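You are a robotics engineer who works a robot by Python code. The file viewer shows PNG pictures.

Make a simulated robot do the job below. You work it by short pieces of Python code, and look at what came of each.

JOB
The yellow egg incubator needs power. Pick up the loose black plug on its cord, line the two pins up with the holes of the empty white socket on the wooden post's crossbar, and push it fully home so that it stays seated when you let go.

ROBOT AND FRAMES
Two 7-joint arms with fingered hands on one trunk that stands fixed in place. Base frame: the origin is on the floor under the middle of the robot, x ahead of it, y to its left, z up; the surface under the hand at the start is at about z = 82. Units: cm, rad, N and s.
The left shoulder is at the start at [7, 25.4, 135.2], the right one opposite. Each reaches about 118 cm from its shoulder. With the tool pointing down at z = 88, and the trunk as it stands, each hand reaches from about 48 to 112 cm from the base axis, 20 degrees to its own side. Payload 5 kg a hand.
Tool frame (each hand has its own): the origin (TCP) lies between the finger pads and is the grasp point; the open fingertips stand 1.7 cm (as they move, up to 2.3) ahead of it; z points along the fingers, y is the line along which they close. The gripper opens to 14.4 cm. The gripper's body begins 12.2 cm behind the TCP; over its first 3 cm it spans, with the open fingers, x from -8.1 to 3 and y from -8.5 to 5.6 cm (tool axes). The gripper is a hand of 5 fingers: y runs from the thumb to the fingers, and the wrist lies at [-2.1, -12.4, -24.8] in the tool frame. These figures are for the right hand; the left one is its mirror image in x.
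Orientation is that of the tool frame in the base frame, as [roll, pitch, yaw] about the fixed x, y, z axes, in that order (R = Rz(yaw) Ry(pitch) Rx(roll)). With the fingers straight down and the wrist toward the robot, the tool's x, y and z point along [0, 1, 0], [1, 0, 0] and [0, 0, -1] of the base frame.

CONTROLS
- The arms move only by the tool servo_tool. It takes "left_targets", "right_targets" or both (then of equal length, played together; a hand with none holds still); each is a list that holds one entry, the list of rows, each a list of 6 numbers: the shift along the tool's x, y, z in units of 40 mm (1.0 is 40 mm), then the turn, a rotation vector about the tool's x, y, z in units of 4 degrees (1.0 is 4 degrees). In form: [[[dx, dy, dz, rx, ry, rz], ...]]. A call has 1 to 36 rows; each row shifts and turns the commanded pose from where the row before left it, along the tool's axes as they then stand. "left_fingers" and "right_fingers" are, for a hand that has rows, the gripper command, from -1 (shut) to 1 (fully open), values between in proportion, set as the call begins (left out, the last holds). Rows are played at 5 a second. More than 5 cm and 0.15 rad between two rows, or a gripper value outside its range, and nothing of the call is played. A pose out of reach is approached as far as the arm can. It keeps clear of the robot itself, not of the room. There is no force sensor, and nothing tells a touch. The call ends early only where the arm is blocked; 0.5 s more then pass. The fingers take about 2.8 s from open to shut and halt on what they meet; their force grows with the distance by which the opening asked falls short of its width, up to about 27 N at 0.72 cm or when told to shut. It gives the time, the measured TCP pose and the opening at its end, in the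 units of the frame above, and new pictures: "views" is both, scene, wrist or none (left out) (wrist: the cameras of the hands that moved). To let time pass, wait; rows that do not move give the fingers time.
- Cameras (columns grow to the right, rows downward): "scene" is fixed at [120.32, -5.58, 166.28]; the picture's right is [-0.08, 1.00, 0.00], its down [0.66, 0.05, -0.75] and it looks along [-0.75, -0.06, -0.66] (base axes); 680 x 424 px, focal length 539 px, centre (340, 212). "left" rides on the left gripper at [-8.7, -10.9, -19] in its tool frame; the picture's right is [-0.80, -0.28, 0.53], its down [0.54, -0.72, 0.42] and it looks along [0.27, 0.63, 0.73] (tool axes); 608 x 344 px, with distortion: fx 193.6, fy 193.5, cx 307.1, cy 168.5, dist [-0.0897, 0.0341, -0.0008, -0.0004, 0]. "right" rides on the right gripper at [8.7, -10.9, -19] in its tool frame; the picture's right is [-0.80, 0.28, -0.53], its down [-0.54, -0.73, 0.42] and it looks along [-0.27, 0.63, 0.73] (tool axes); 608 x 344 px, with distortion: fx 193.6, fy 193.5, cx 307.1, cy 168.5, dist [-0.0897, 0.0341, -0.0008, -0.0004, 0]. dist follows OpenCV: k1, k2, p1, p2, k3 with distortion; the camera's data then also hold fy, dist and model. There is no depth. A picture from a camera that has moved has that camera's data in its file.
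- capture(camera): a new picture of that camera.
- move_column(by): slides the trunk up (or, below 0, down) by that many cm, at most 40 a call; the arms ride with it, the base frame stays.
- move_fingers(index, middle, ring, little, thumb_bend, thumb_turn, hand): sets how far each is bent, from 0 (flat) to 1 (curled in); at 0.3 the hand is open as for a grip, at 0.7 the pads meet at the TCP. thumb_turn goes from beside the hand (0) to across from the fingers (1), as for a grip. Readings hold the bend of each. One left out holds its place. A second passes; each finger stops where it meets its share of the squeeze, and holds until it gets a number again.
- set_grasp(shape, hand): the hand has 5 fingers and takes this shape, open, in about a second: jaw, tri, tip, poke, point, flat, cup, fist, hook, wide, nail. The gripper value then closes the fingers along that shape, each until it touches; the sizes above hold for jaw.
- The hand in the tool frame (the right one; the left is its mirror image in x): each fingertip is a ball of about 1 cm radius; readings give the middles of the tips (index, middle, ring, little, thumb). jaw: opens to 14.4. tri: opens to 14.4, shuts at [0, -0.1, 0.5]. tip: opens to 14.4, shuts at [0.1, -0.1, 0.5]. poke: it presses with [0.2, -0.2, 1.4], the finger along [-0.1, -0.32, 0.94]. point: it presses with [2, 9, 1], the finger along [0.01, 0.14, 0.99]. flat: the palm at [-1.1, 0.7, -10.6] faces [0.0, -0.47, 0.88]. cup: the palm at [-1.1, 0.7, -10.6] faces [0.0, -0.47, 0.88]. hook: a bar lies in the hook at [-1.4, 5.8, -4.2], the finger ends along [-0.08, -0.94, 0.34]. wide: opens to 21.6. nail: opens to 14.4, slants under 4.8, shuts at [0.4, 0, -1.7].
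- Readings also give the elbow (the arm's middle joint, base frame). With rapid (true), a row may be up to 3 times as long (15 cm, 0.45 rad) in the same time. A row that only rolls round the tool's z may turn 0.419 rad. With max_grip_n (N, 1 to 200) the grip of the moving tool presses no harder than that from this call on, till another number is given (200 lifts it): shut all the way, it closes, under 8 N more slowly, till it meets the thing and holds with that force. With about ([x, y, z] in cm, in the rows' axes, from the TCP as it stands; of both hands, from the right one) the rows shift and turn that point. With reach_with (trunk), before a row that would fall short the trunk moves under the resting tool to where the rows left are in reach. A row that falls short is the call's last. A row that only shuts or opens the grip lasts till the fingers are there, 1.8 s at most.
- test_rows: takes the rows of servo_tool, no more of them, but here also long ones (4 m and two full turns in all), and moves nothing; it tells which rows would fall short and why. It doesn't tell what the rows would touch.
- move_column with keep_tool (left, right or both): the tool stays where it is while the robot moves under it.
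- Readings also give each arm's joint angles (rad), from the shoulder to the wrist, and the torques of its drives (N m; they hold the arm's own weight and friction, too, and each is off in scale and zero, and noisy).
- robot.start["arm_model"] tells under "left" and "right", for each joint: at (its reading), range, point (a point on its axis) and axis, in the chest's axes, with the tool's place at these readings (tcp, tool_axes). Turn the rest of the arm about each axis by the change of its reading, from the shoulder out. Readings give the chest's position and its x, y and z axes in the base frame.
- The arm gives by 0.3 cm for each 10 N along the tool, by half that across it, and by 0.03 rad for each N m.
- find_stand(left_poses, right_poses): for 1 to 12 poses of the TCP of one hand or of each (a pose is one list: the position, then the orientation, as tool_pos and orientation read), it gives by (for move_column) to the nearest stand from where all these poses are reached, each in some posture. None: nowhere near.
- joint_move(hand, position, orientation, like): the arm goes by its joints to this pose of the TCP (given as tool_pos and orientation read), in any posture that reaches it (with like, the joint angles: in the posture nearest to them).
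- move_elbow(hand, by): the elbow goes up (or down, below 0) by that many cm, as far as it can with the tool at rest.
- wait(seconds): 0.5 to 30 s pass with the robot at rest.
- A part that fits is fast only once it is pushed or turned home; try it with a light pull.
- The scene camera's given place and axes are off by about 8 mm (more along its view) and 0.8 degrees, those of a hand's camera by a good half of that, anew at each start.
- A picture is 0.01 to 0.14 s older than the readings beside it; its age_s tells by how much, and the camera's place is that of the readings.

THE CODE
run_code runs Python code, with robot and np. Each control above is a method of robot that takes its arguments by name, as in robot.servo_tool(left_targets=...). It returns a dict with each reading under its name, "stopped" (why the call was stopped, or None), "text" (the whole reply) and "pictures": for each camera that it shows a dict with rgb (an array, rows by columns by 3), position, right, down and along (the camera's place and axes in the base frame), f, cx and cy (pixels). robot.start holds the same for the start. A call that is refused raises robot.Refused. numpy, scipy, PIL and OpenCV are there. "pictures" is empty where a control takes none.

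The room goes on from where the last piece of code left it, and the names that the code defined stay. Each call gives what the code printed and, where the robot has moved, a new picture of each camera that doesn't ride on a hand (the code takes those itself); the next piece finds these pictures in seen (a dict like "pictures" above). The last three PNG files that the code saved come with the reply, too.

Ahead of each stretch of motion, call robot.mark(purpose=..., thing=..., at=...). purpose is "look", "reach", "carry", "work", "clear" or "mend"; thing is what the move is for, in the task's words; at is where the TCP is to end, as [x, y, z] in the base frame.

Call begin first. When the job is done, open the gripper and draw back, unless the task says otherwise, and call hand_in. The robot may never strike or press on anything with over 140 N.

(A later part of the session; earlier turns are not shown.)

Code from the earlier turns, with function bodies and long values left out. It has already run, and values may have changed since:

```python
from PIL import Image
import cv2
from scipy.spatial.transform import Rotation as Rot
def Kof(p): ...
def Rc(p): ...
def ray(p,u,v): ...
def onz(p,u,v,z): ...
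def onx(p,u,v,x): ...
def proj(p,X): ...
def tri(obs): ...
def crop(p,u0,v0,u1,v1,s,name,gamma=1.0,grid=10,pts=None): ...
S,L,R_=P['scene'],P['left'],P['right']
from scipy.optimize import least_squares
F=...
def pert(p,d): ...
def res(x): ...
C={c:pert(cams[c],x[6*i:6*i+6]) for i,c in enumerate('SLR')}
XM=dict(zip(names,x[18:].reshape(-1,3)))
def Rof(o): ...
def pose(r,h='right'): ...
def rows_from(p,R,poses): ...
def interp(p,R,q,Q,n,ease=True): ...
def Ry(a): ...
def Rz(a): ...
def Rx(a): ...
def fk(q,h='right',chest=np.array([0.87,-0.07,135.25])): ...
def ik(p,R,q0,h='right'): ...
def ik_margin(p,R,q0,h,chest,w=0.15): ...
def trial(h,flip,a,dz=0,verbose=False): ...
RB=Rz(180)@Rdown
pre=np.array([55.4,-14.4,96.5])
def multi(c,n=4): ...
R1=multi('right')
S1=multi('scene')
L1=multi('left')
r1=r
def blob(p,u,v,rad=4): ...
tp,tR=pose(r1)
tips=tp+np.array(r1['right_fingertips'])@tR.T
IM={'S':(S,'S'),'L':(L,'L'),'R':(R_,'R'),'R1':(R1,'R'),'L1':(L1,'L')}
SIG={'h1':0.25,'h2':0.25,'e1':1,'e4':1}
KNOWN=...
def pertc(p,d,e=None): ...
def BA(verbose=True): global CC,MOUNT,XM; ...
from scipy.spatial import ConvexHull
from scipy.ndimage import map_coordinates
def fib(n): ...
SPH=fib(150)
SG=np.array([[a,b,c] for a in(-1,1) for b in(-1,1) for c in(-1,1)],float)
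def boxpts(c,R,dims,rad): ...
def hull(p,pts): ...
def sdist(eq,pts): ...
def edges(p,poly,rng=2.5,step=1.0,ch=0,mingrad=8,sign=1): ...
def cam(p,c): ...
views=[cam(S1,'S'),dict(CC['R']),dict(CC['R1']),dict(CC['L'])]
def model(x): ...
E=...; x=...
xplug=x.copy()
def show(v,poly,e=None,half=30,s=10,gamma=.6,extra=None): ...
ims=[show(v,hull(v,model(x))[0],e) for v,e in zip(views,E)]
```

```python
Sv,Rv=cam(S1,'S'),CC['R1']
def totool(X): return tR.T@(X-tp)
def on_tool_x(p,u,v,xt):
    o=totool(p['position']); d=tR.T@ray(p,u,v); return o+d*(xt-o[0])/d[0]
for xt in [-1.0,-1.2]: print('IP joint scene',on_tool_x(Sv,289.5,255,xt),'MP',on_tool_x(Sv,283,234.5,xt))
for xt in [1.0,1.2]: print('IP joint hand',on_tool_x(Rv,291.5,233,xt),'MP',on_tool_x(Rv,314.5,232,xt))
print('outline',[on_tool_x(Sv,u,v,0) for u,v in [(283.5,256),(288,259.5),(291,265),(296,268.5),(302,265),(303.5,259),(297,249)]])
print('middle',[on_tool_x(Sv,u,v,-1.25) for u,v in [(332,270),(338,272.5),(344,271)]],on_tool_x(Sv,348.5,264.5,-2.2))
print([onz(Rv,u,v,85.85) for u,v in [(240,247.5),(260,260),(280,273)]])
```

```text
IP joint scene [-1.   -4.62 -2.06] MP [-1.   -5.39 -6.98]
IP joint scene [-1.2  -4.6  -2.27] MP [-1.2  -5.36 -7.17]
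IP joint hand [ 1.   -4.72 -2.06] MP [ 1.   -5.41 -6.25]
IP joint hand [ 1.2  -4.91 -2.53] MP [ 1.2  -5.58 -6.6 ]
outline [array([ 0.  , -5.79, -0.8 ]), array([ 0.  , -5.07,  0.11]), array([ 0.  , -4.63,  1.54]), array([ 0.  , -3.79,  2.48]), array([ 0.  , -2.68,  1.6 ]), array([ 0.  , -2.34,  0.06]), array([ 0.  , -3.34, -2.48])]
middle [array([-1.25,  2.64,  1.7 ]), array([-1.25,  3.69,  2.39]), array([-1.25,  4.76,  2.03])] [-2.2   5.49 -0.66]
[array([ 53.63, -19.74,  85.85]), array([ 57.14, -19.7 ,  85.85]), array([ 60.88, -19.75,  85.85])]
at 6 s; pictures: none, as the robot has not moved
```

```python
Rg=Rz(7.3)@RB
G=np.array([55.22,-14.92,85.8])
cmd_p,cmd_R=pre.copy(),Rz(6)@RB
tgt=G+[0,0,2.6]
path=interp(cmd_p,cmd_R,tgt,Rg,6)
r=robot.servo_tool(right_targets=[rows_from(cmd_p,cmd_R,path)],right_fingers=-0.44,views='none')
cmd_p,cmd_R=tgt,Rg
def brief(r):
    print(r['stopped'],r['time_s'],r['right_tool_pos'],np.degrees(r['right_orientation']),r['right_opening'],r['right_fingertips'],r['right_joint torques'])
brief(r); r2=r
R2=multi('right');S2=multi('scene')
v=cam(R2,'R'); s_=cam(S2,'S')
tp2,tR2=pose(r2); tips2=(tp2+np.array(r2['right_fingertips'])@tR2.T)[[0,1,4]]
Image.fromarray(np.hstack([show(v,hull(v,model(xplug))[0],half=40,s=8,extra=proj(v,tips2)),show(s_,hull(s_,model(xplug))[0],half=40,s=8,extra=proj(s_,tips2))])).save('a.png')
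Image.fromarray(R2['rgb']).resize((1216,688),Image.LANCZOS).save('b.png')
```

```text
None 7.4 [54.95, -14.68, 88.57] [-179.97    0.11 -172.57] 4.11 [[1.13, 2.97, 0.64], [-1.2, 2.99, 0.45], [-3.45, -0.98, -7.79], [-5.09, -1.19, -8.83], [0.0, -3.11, 0.35]] [30.9, 11.72, 17.46, 13.98, 1.68, 1.57, -0.2]
at 7 s; pictures: scene, a.png, b.png
```

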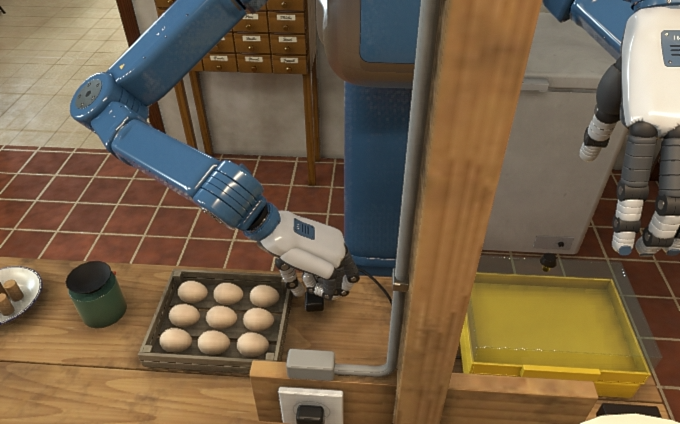

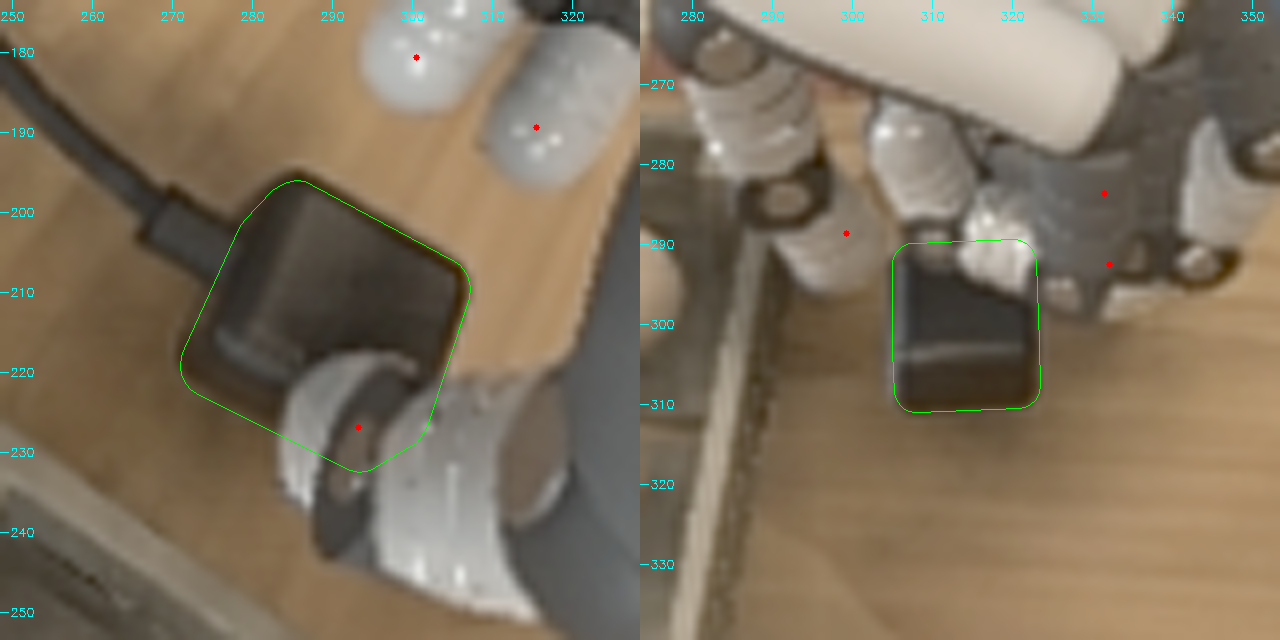

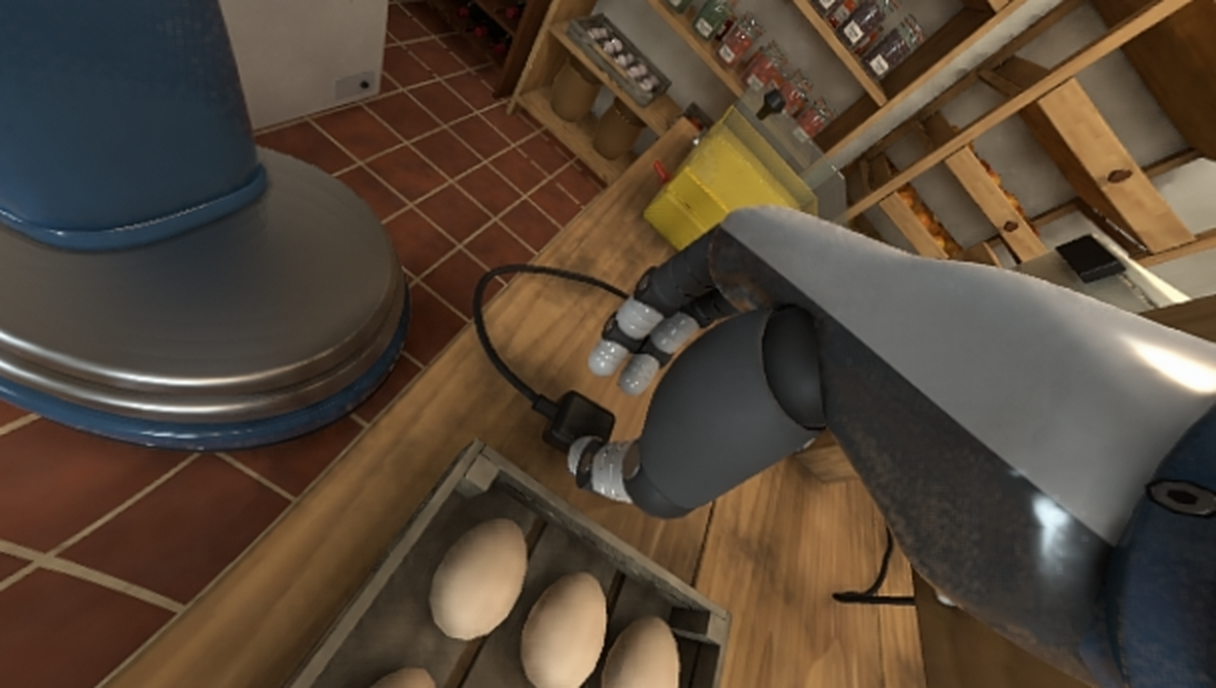

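```python
p,R=pose(r2)
path=interp(p,R,G,Rg,4)
r=robot.servo_tool(right_targets=[rows_from(p,R,path)],views='none'); brief(r); r3=r
R3=multi('right',2);S3=multi('scene',2)
p,R=pose(r3)
print('err',p-G)
if np.linalg.norm(p-G)<0.3 and r['stopped'] is None:
    r=robot.servo_tool(right_targets=[[[0,0,0,0,0,0]]],right_fingers=-1,views='none'); brief(r); r4=r
    R4=multi('right');S4=multi('scene')
    v=cam(R4,'R'); s_=cam(S4,'S')
else:
    v=cam(R3,'R'); s_=cam(S3,'S')
tp2,tR2=pose(r); tips2=(tp2+np.array(r['right_fingertips'])@tR2.T)[[0,1,4]]
Image.fromarray(np.hstack([show(v,hull(v,model(xplug))[0],half=40,s=8,extra=proj(v,tips2)),show(s_,hull(s_,model(xplug))[0],half=40,s=8,extra=proj(s_,tips2))])).save('a.png')
```

```text
None 8.6 [55.35, -15.02, 85.77] [ 179.85   -0.29 -172.63] 4.11 [[1.13, 2.97, 0.64], [-1.2, 2.99, 0.45], [-3.45, -0.98, -7.79], [-5.09, -1.19, -8.83], [-0.06, -3.19, 0.48]] [30.26, 12.8, 17.24, 15.45, 1.8, 1.8, -0.24]
err [ 0.13 -0.1  -0.03]
None 9.9 [55.37, -15.02, 85.78] [ 179.97   -0.17 -172.63] 3.12 [[1.2, 2.39, 0.64], [-1.21, 2.47, 0.51], [-3.51, -1.0, -8.66], [-5.14, -0.97, -9.44], [0.0, -2.72, 0.44]] [30.98, 12.28, 17.29, 15.83, 2.01, 1.77, -0.13]
at 10 s; pictures: scene, a.png
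```

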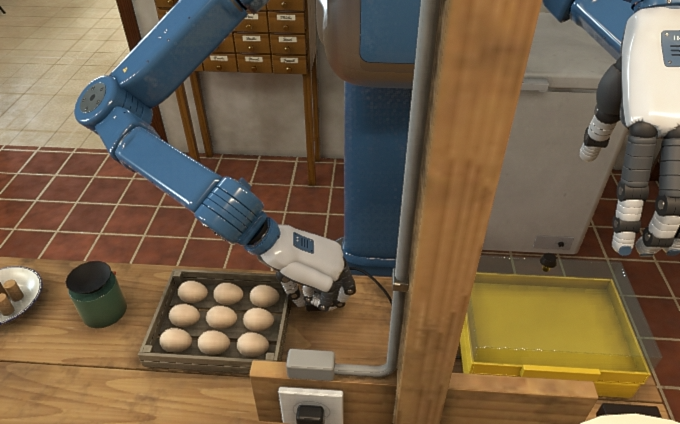

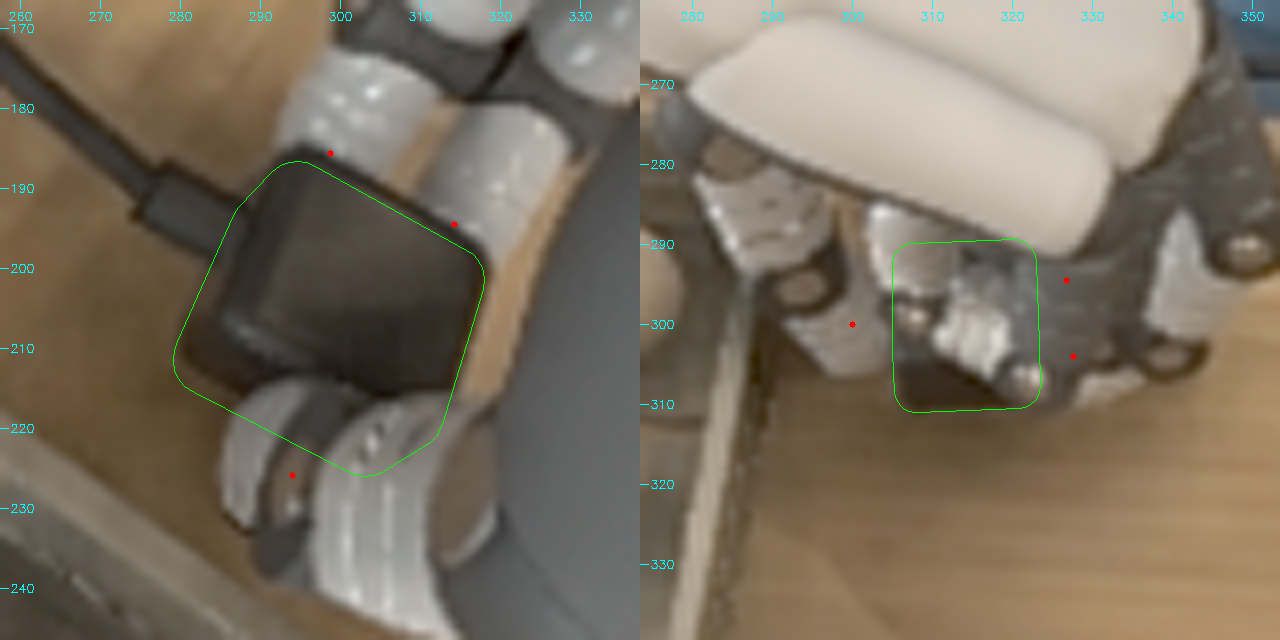

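```python
p,R=pose(r4)
Ri=Ry(-83)@RB
T1=np.array([70.3,-9.8,98.25])
n=18; path=[]
rv=Rot.from_matrix(R.T@Ri).as_rotvec()
c1=p+[0,0,12]; c2=T1+[-9,-1.5,1.5]
for i in range(1,n+1):
    t=i/n; t=0.4*t+0.6*(3*t*t-2*t**3)
    q=(1-t)**3*p+3*t*(1-t)**2*c1+3*t*t*(1-t)*c2+t**3*T1
    s=np.clip((i-2)/(n-2),0,1); s=0.5*s+0.5*(3*s*s-2*s**3)
    path.append((q,R@Rot.from_rotvec(rv*s).as_matrix()))
print('camera heights',np.array([(q+Q@[8.7,-10.9,-19])[2] for q,Q in path]))
rows=rows_from(p,R,path); print(np.linalg.norm(np.array(rows)[:,3:],axis=1).max()*4)
t=robot.test_rows(right_targets=[rows])['text']; print(t)
assert t.startswith('every row')
robot.mark(purpose='carry',thing='black plug to the empty white socket',at=[78.0,-9.8,98.3])
r=robot.servo_tool(right_targets=[rows],views='none'); brief(r); r5=r
print(r['right_elbow'],r['right_joint angles'])
R5=multi('right');S5=multi('scene');L5=multi('left')
Image.fromarray(R5['rgb']).resize((1216,688),Image.LANCZOS).save('a.png')
Image.fromarray(L5['rgb']).resize((1216,688),Image.LANCZOS).save('b.png')
crop(S5,270,290,370,380,10,'c.png',0.6)
```

```text
camera heights [105.77 107.01 107.98 108.83 109.43 109.69 109.54 108.95 107.93 106.51
 104.77 102.8  100.7   98.58  96.56  94.72  93.16  91.93]
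6.498420690391123
every row is in reach
right fingertips at the last pose, as now bent (base frame): [[70.7, -7.5, 97.0], [70.9, -7.4, 99.4], [62.0, -10.8, 102.8], [61.4, -10.8, 104.5], [70.6, -12.6, 98.2]]
None 14.0 [70.3, -10.07, 98.31] [-179.22   82.85 -179.22] 3.1 [[1.3, 2.45, 0.62], [-1.21, 2.47, 0.51], [-3.52, -0.55, -9.28], [-5.28, -0.71, -10.0], [0.0, -2.72, 0.44]] [22.38, 9.49, 12.42, 25.05, -0.34, 3.14, 0.01]
[16.04, -53.25, 98.71] [0.159, 0.688, -0.665, 2.135, 0.005, -0.351, -0.869]
at 14 s; pictures: scene, a.png, b.png, c.png
```

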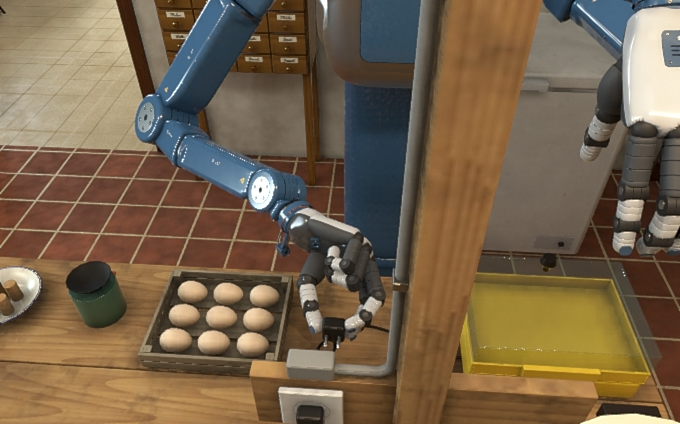

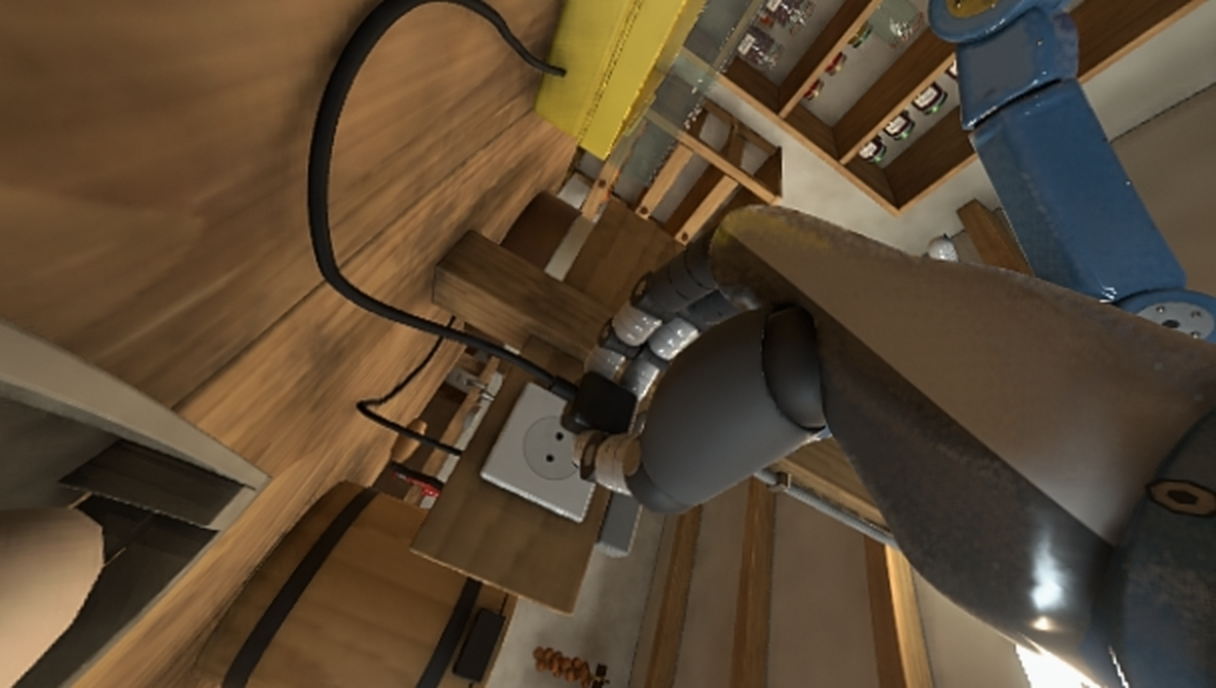

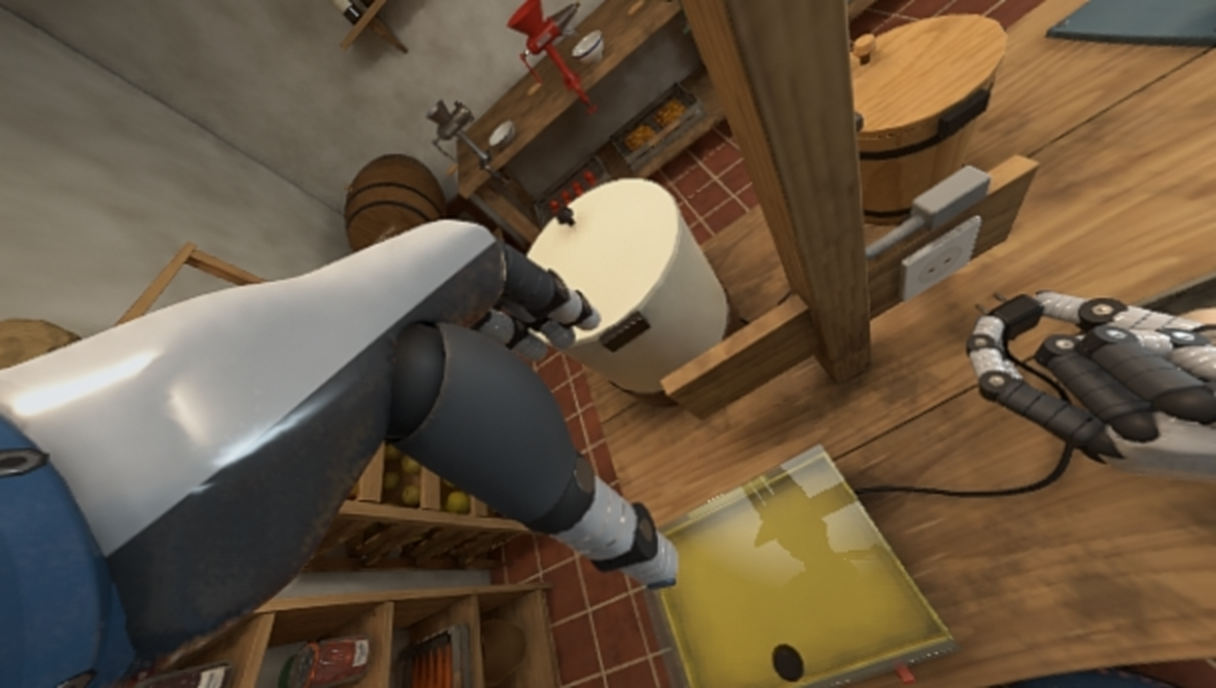

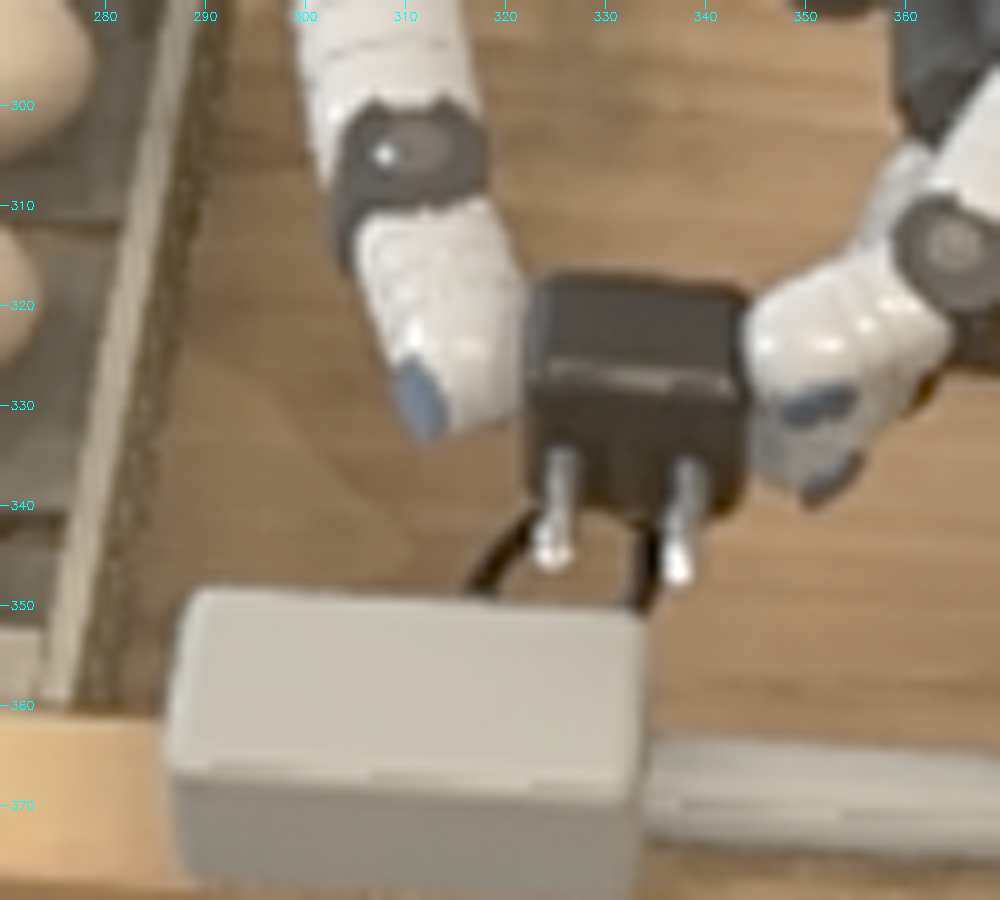

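```python
crop(R5,232,178,332,268,12,'a.png',0.55,grid=5)
crop(L5,445,100,535,175,14,'b.png',0.6,grid=5)
crop(R5,195,120,345,315,6,'c.png',0.6)
v=cam(R5,'R'); l=cam(L5,'L')
for n in ['h1','h2','bar_rf','bar_rlow','post_base','box1']: print(n,proj(v,XM[n]),proj(l,XM[n]))
print(blob(R5,279.3,217.5),blob(R5,274.3,229.3),blob(L5,465,134.8,3),blob(L5,473.2,129.9,3))
```

```text
h1 [[278.22 218.6 ]] [[465.22 135.03]]
h2 [[273.57 229.36]] [[473.3  130.08]]
bar_rf [[283.44 306.77]] [[519.32  81.73]]
bar_rlow [[202.62 272.64]] [[502.   119.72]]
post_base [[216.26 132.66]] [[434.91 182.65]]
box1 [[311.76 277.23]] [[495.22  88.11]]
(np.float64(279.28), np.float64(217.75)) (np.float64(274.5), np.float64(228.65)) (np.float64(465.21), np.float64(134.75)) (np.float64(473.26), np.float64(129.86))
at 14 s; pictures: a.png, b.png, c.png
```

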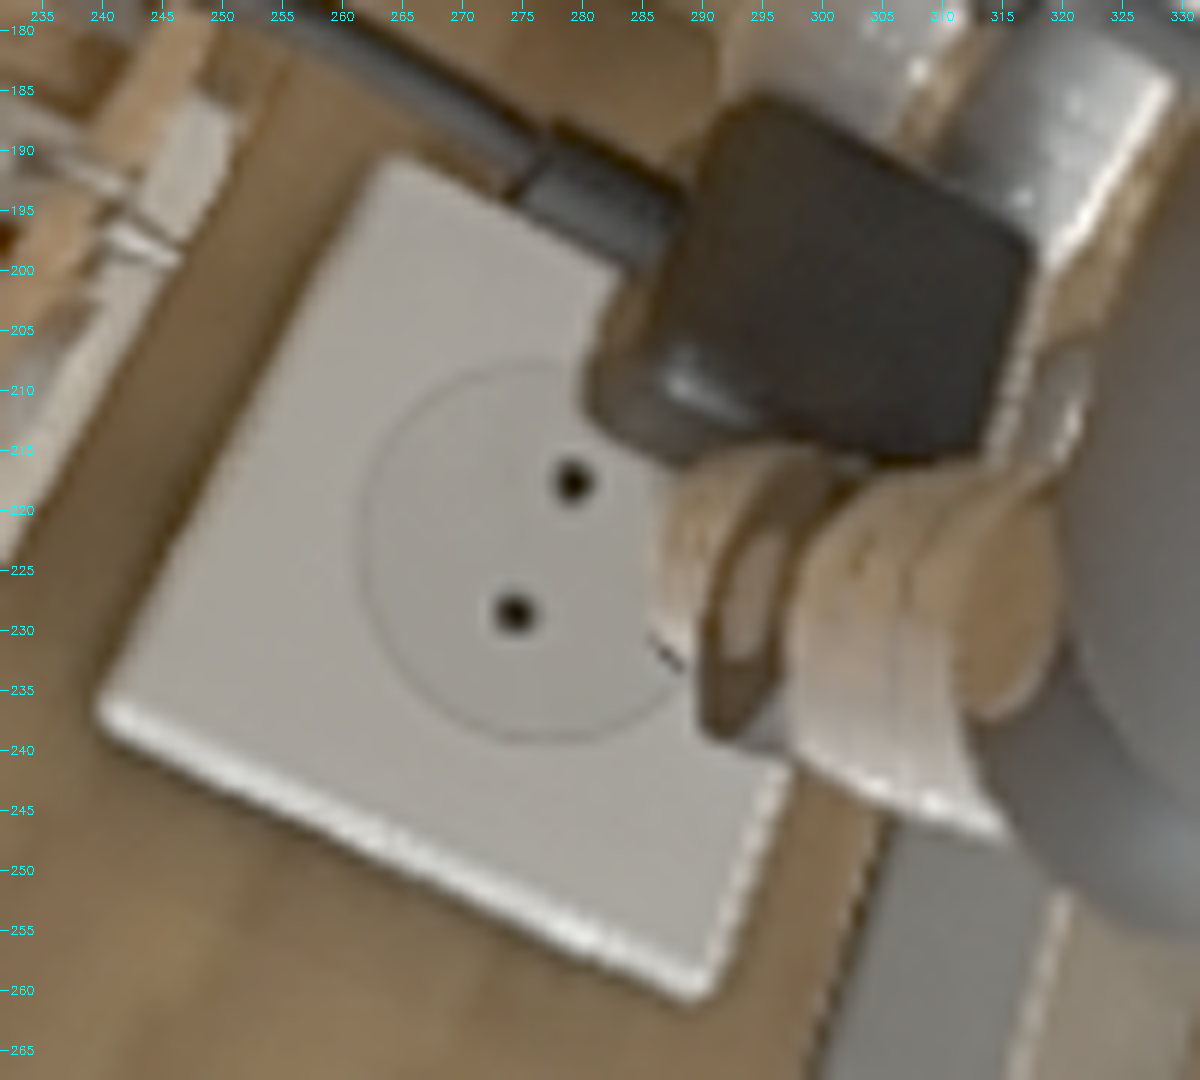

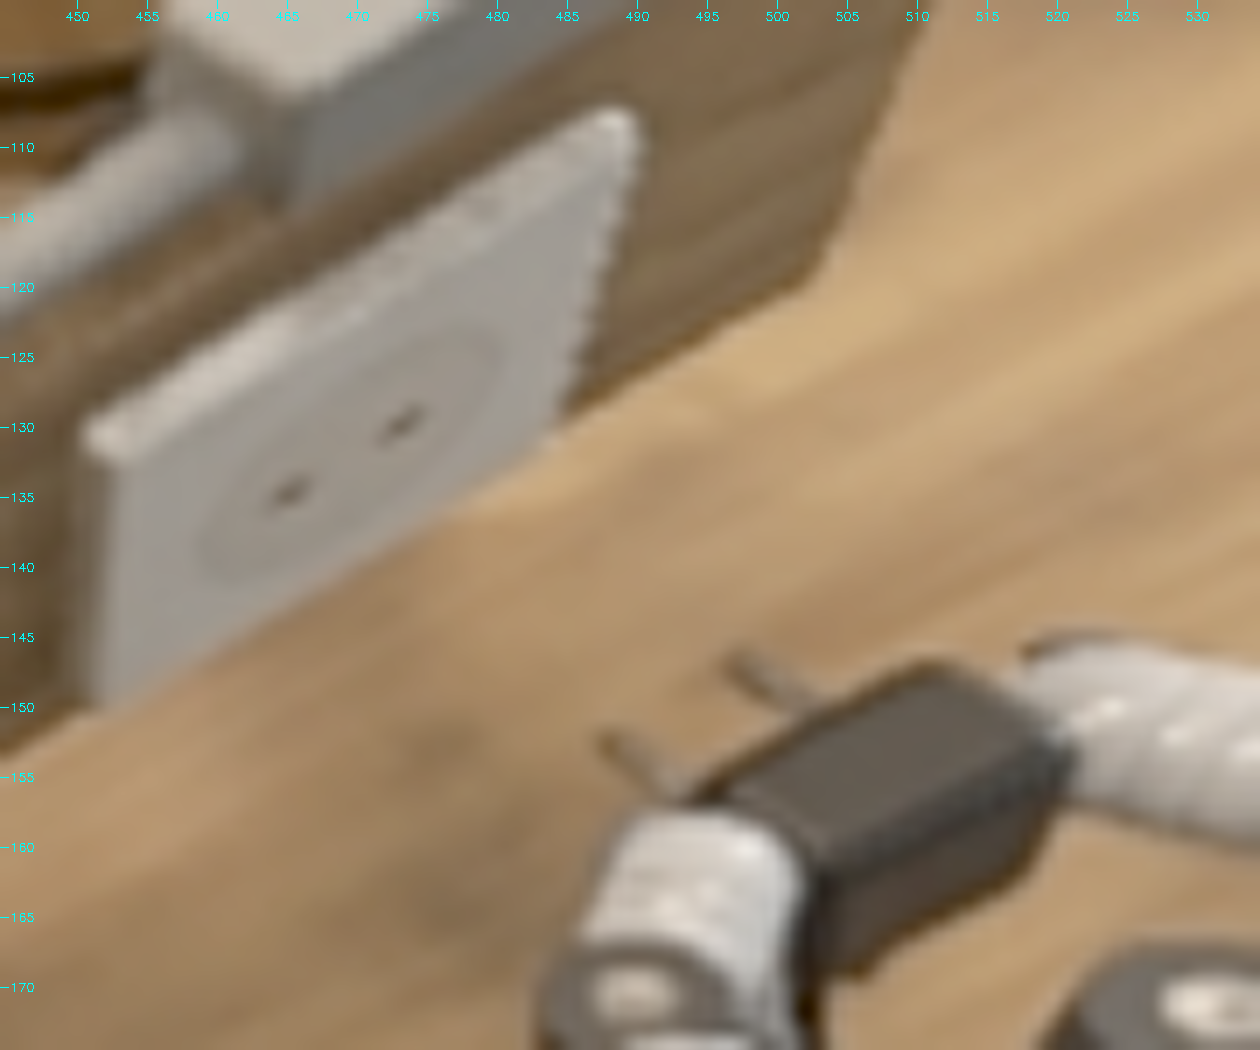

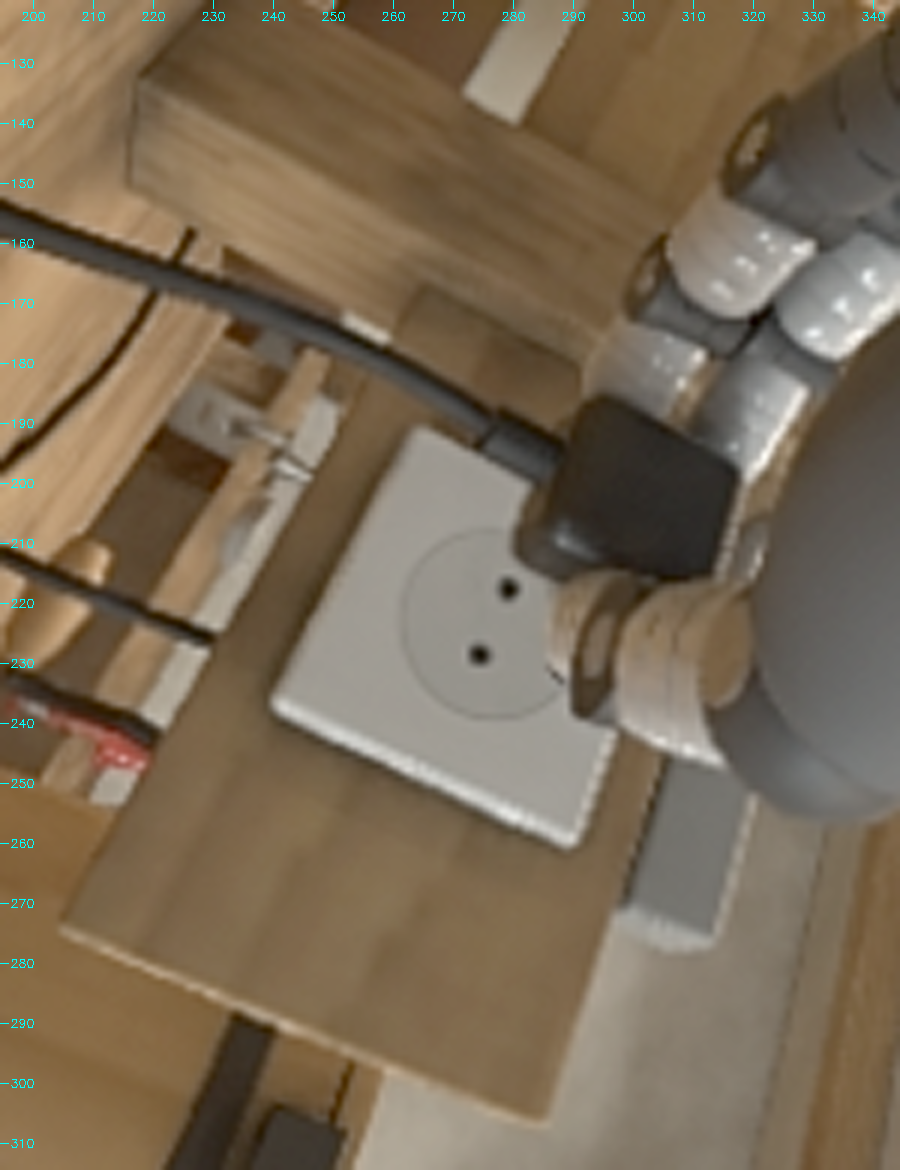

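```python
IM['R5']=(R5,'R'); IM['L5']=(L5,'L')
F['h1'].update(R5=(279.28,217.75),L5=(465.21,134.75)); F['h2'].update(R5=(274.5,228.65),L5=(473.26,129.86))
F['bar_rf'].update(R5=(285.3,306.2),L5=(519.0,81.6)); F['bar_rlow'].update(R5=(204.5,273.2)); F['post_base'].update(R5=(217.3,132.5)); F['box1'].update(R5=(313.5,276.3))
F['pin1']=dict(L5=(488.2,152.8),S=(337.3,346)); F['pin2']=dict(L5=(497.3,147.2),S=(324.7,344.7))
SIG.update(pin1=.4,pin2=.4)
BA()
```

```text
S [0.51 0.06 0.42] [-0.47 -0.03  0.2 ]
L [ 0.06  0.09 -0.24] [0.16 0.65 0.09]
R [0.32 0.62 0.13] [-0.04  0.13 -0.45]
e1 [ 54.42 -25.11  84.61] {'S': [-0.5, -0.5], 'R': [1.0, 0.3], 'R1': [0.3, -0.8]}
e2 [ 54.44 -32.02  84.61] {'S': [-0.2, -0.1], 'R': [-0.2, -0.2]}
e3 [ 54.46 -39.07  84.62] {'S': [0.1, -0.1], 'R': [0.1, -0.0]}
e4 [ 60.12 -25.18  84.63] {'S': [-0.6, -0.1], 'R': [0.7, 0.2], 'R1': [0.1, -0.9]}
e5 [ 60.09 -32.03  84.62] {'S': [0.1, -0.0], 'R': [0.1, 0.0]}
e6 [ 60.2  -39.02  84.63] {'S': [0.1, 0.0], 'R': [0.1, 0.0]}
e7 [ 65.62 -25.02  84.64] {'S': [0.2, 0.1], 'R': [0.2, 0.2]}
e8 [ 65.71 -32.02  84.64] {'S': [0.0, 0.1], 'R': [-0.0, 0.2]}
tray_nl [ 50.18 -20.    85.93] {'S': [0.1, 0.4], 'R': [-0.4, -0.1], 'R1': [-0.2, 0.5]}
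tray_fl [ 70.31 -19.73  85.89] {'L': [0.2, -3.4], 'R': [0.3, -0.7], 'R1': [-0.4, -1.0]}
tray_fr [ 69.81 -44.14  85.88] {'S': [-0.4, -0.2], 'R': [-0.7, -0.4]}
h1 [79.92 -8.88 98.16] {'L': [-0.0, 0.0], 'R': [-0.0, 0.1], 'R1': [0.0, -0.0], 'L1': [0.0, 0.0], 'R5': [-0.1, 0.2], 'L5': [-0.1, 0.1]}
h2 [ 79.94 -10.8   98.16] {'L': [0.0, 0.0], 'R': [0.0, 0.0], 'R1': [-0.0, 0.0], 'L1': [0.0, 0.0], 'R5': [0.1, 0.1], 'L5': [-0.1, 0.0]}
bar_rf [ 81.07 -19.77 104.1 ] {'L': [0.5, -0.1], 'R': [0.1, -0.2], 'S': [0.5, 0.2], 'R5': [-0.3, -0.1], 'L5': [0.1, -0.0]}
bar_rb [ 83.3  -19.78 104.09] {'L': [-0.5, 0.4], 'R': [0.3, -0.0], 'S': [-0.3, -0.4]}
bar_rlow [ 81.15 -19.79  92.15] {'L': [0.2, -0.2], 'R': [0.0, 0.6], 'R1': [0.4, 0.1], 'R5': [-0.1, -0.7]}
bar_lf [ 81.05  24.12 104.08] {'L': [-0.1, -0.1], 'S': [-0.0, -0.1]}
bar_lb [ 83.33  24.07 104.09] {'L': [0.2, -0.2], 'S': [0.1, -0.1]}
box1 [ 80.92 -14.66 107.05] {'L': [0.3, 0.4], 'R': [0.3, 0.1], 'S': [0.6, 0.2], 'R5': [-0.3, 0.1]}
box2 [ 83.52 -14.74 107.03] {'L': [-0.3, -0.0], 'R': [0.1, 0.3], 'S': [-0.0, -0.1]}
box3 [ 80.89  -9.01 107.01] {'L': [0.3, -0.0], 'R': [-0.6, -1.0], 'S': [-0.4, 0.2]}
box4 [ 83.47  -8.84 107.  ] {'L': [-0.3, -0.1], 'R': [-0.5, -0.5], 'S': [-0.8, -0.2]}
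inc_fr [69.83 12.35 89.71] {'L': [-0.3, 0.1], 'S': [-0.2, -0.0]}
lid_fr [70.07 12.2  94.51] {'L': [-0.0, 0.0], 'S': [-0.0, -0.0]}
knob [53.01 26.1  97.11] {'L': [-0.1, 0.0], 'S': [-0.1, -0.0]}
post_base [79.34 -0.55 82.04] {'L': [-0.3, -1.5], 'R': [-0.1, 0.7], 'R5': [0.1, -0.1]}
pin1 [73.9  -9.08 97.86] {'L5': [0.2, -0.1], 'S': [0.2, 0.1]}
pin2 [ 73.94 -10.95  98.04] {'L5': [0.2, -0.1], 'S': [0.2, 0.1]}
R1 [0.4  0.23]
R1 [0.24 0.16]
R1 [ 0.38 -0.51]
S [ 0.08 -0.59]
at 14 s; pictures: none, as the robot has not moved
```

```python
def withrgb(c,p):
    q={k:v for k,v in c.items() if not k.startswith('_sp')}; q['rgb']=p['rgb']; return q
V=[withrgb(CC['S'],S5),withrgb(CC['R5'],R5),withrgb(CC['L5'],L5)]
# plug frame: x along the pins, y across, z up; x: centre, rpy, dims(3), radius, pin length, pin z offset
def Rp(x): return Rot.from_euler('xyz',x[3:6],degrees=True).as_matrix()
def pins(x,l=None):
    l=x[10]-0.2 if l is None else l
    return x[:3]+np.array([[x[6]/2+l,0.95,x[11]],[x[6]/2+l,-0.95,x[11]]])@Rp(x).T
x=np.r_[(XM['pin1']+XM['pin2'])/2-[2.9,0,0],0,0,0,2.4,3.4,3.8,0.5,1.9,0]
def valid(i,e):
    u,v=e[:,0],e[:,1]
    if i==0: return (v<319.5)|((u<324)&(v>333)&(v<339))|((v>338)&(u>328.5)&(u<332))|((v>339.5)&(u>340))
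    if i==1: return ((u<287)&(v>201))|((u>293)&(v<200))|((u>312)&(v<214))
    if i==2: return ((v<156)&(u<500)&(u>495))|((v<151)&(u>505)&(u<516))|((v>158)&(u>508))
for it in range(4):
    E=[edges(v,hull(v,model(x))[0],rng=2.5 if it<2 else 1.5,mingrad=6) for v in V]
    E=[e[valid(i,e)] for i,e in enumerate(E)]
    def f(x):
        r=[sdist(hull(v,model(x))[1],e)/0.5 for v,e in zip(V,E)]
        r.append(((proj(V[0],pins(x))-[(337.3,346),(324.7,344.7)])/0.25).ravel())
        r.append(((proj(V[0],pins(x,0))-[(338.2,336.7),(325.7,335.6)])/0.4).ravel())
        r.append(((proj(V[2],pins(x))-[(488.2,152.8),(497.3,147.2)])/0.25).ravel())
        r.append((x[6:]-[2.4,3.4,3.8,0.5,1.9,0])/[.05,.05,.05,.05,.1,.2])
        return np.concatenate(r)
    s=least_squares(f,x,loss='soft_l1'); x=s.x; print(x,np.median(abs(s.fun)))
print('sd',np.sqrt(np.diag(np.linalg.inv(s.jac.T@s.jac))))
print(pins(x),XM['h1'],XM['h2'])
xheld=x.copy()
ims=[show(v,hull(v,model(x))[0],e,half=26,s=10,extra=proj(v,np.vstack([pins(x),pins(x,0)]))) for v,e in zip(V,E)]
Image.fromarray(np.hstack(ims)).save('a.png')
```

```text
[71.1  -9.91 98.15 -0.58  5.11 -1.9   2.38  3.55  3.79  0.51  1.83  0.03] 0.3557254803233034
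[71.1  -9.91 98.14 -1.2   5.28 -1.93  2.38  3.53  3.8   0.5   1.83  0.05] 0.38846029693075934
[71.1  -9.91 98.15 -0.97  5.6  -1.78  2.37  3.54  3.79  0.5   1.83  0.05] 0.3572236421277921
[71.1  -9.91 98.15 -1.11  5.51 -1.81  2.37  3.53  3.8   0.5   1.83  0.05] 0.36064034430910397
sd [0.02 0.01 0.01 0.73 0.71 0.64 0.04 0.04 0.03 0.04 0.04 0.07]
[[ 73.93  -9.05  97.91]
 [ 73.88 -10.95  97.94]] [79.92 -8.88 98.16] [ 79.94 -10.8   98.16]
at 14 s; pictures: a.png
```

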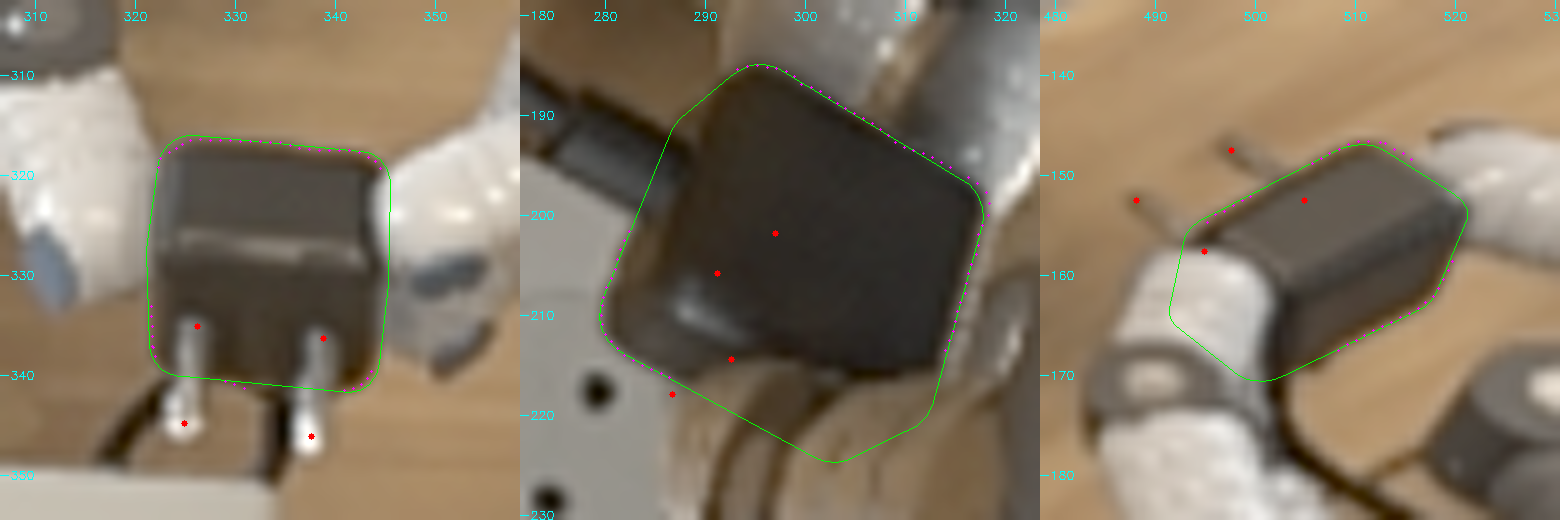

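```python
ims=[crop(p,268,175,324,231,9,None,0.45,grid=5) for p in (R3,R4,R5)]
Image.fromarray(np.hstack(ims)).save('a.png')
S5b=multi('scene',8); L5b=multi('left',8); R5b=multi('right',8)
crop(S5b,312,310,356,354,24,'b.png',0.55,grid=5)
crop(L5b,480,138,528,178,24,'c.png',0.55,grid=5)
```

```text
at 14 s; pictures: a.png, b.png, c.png
```

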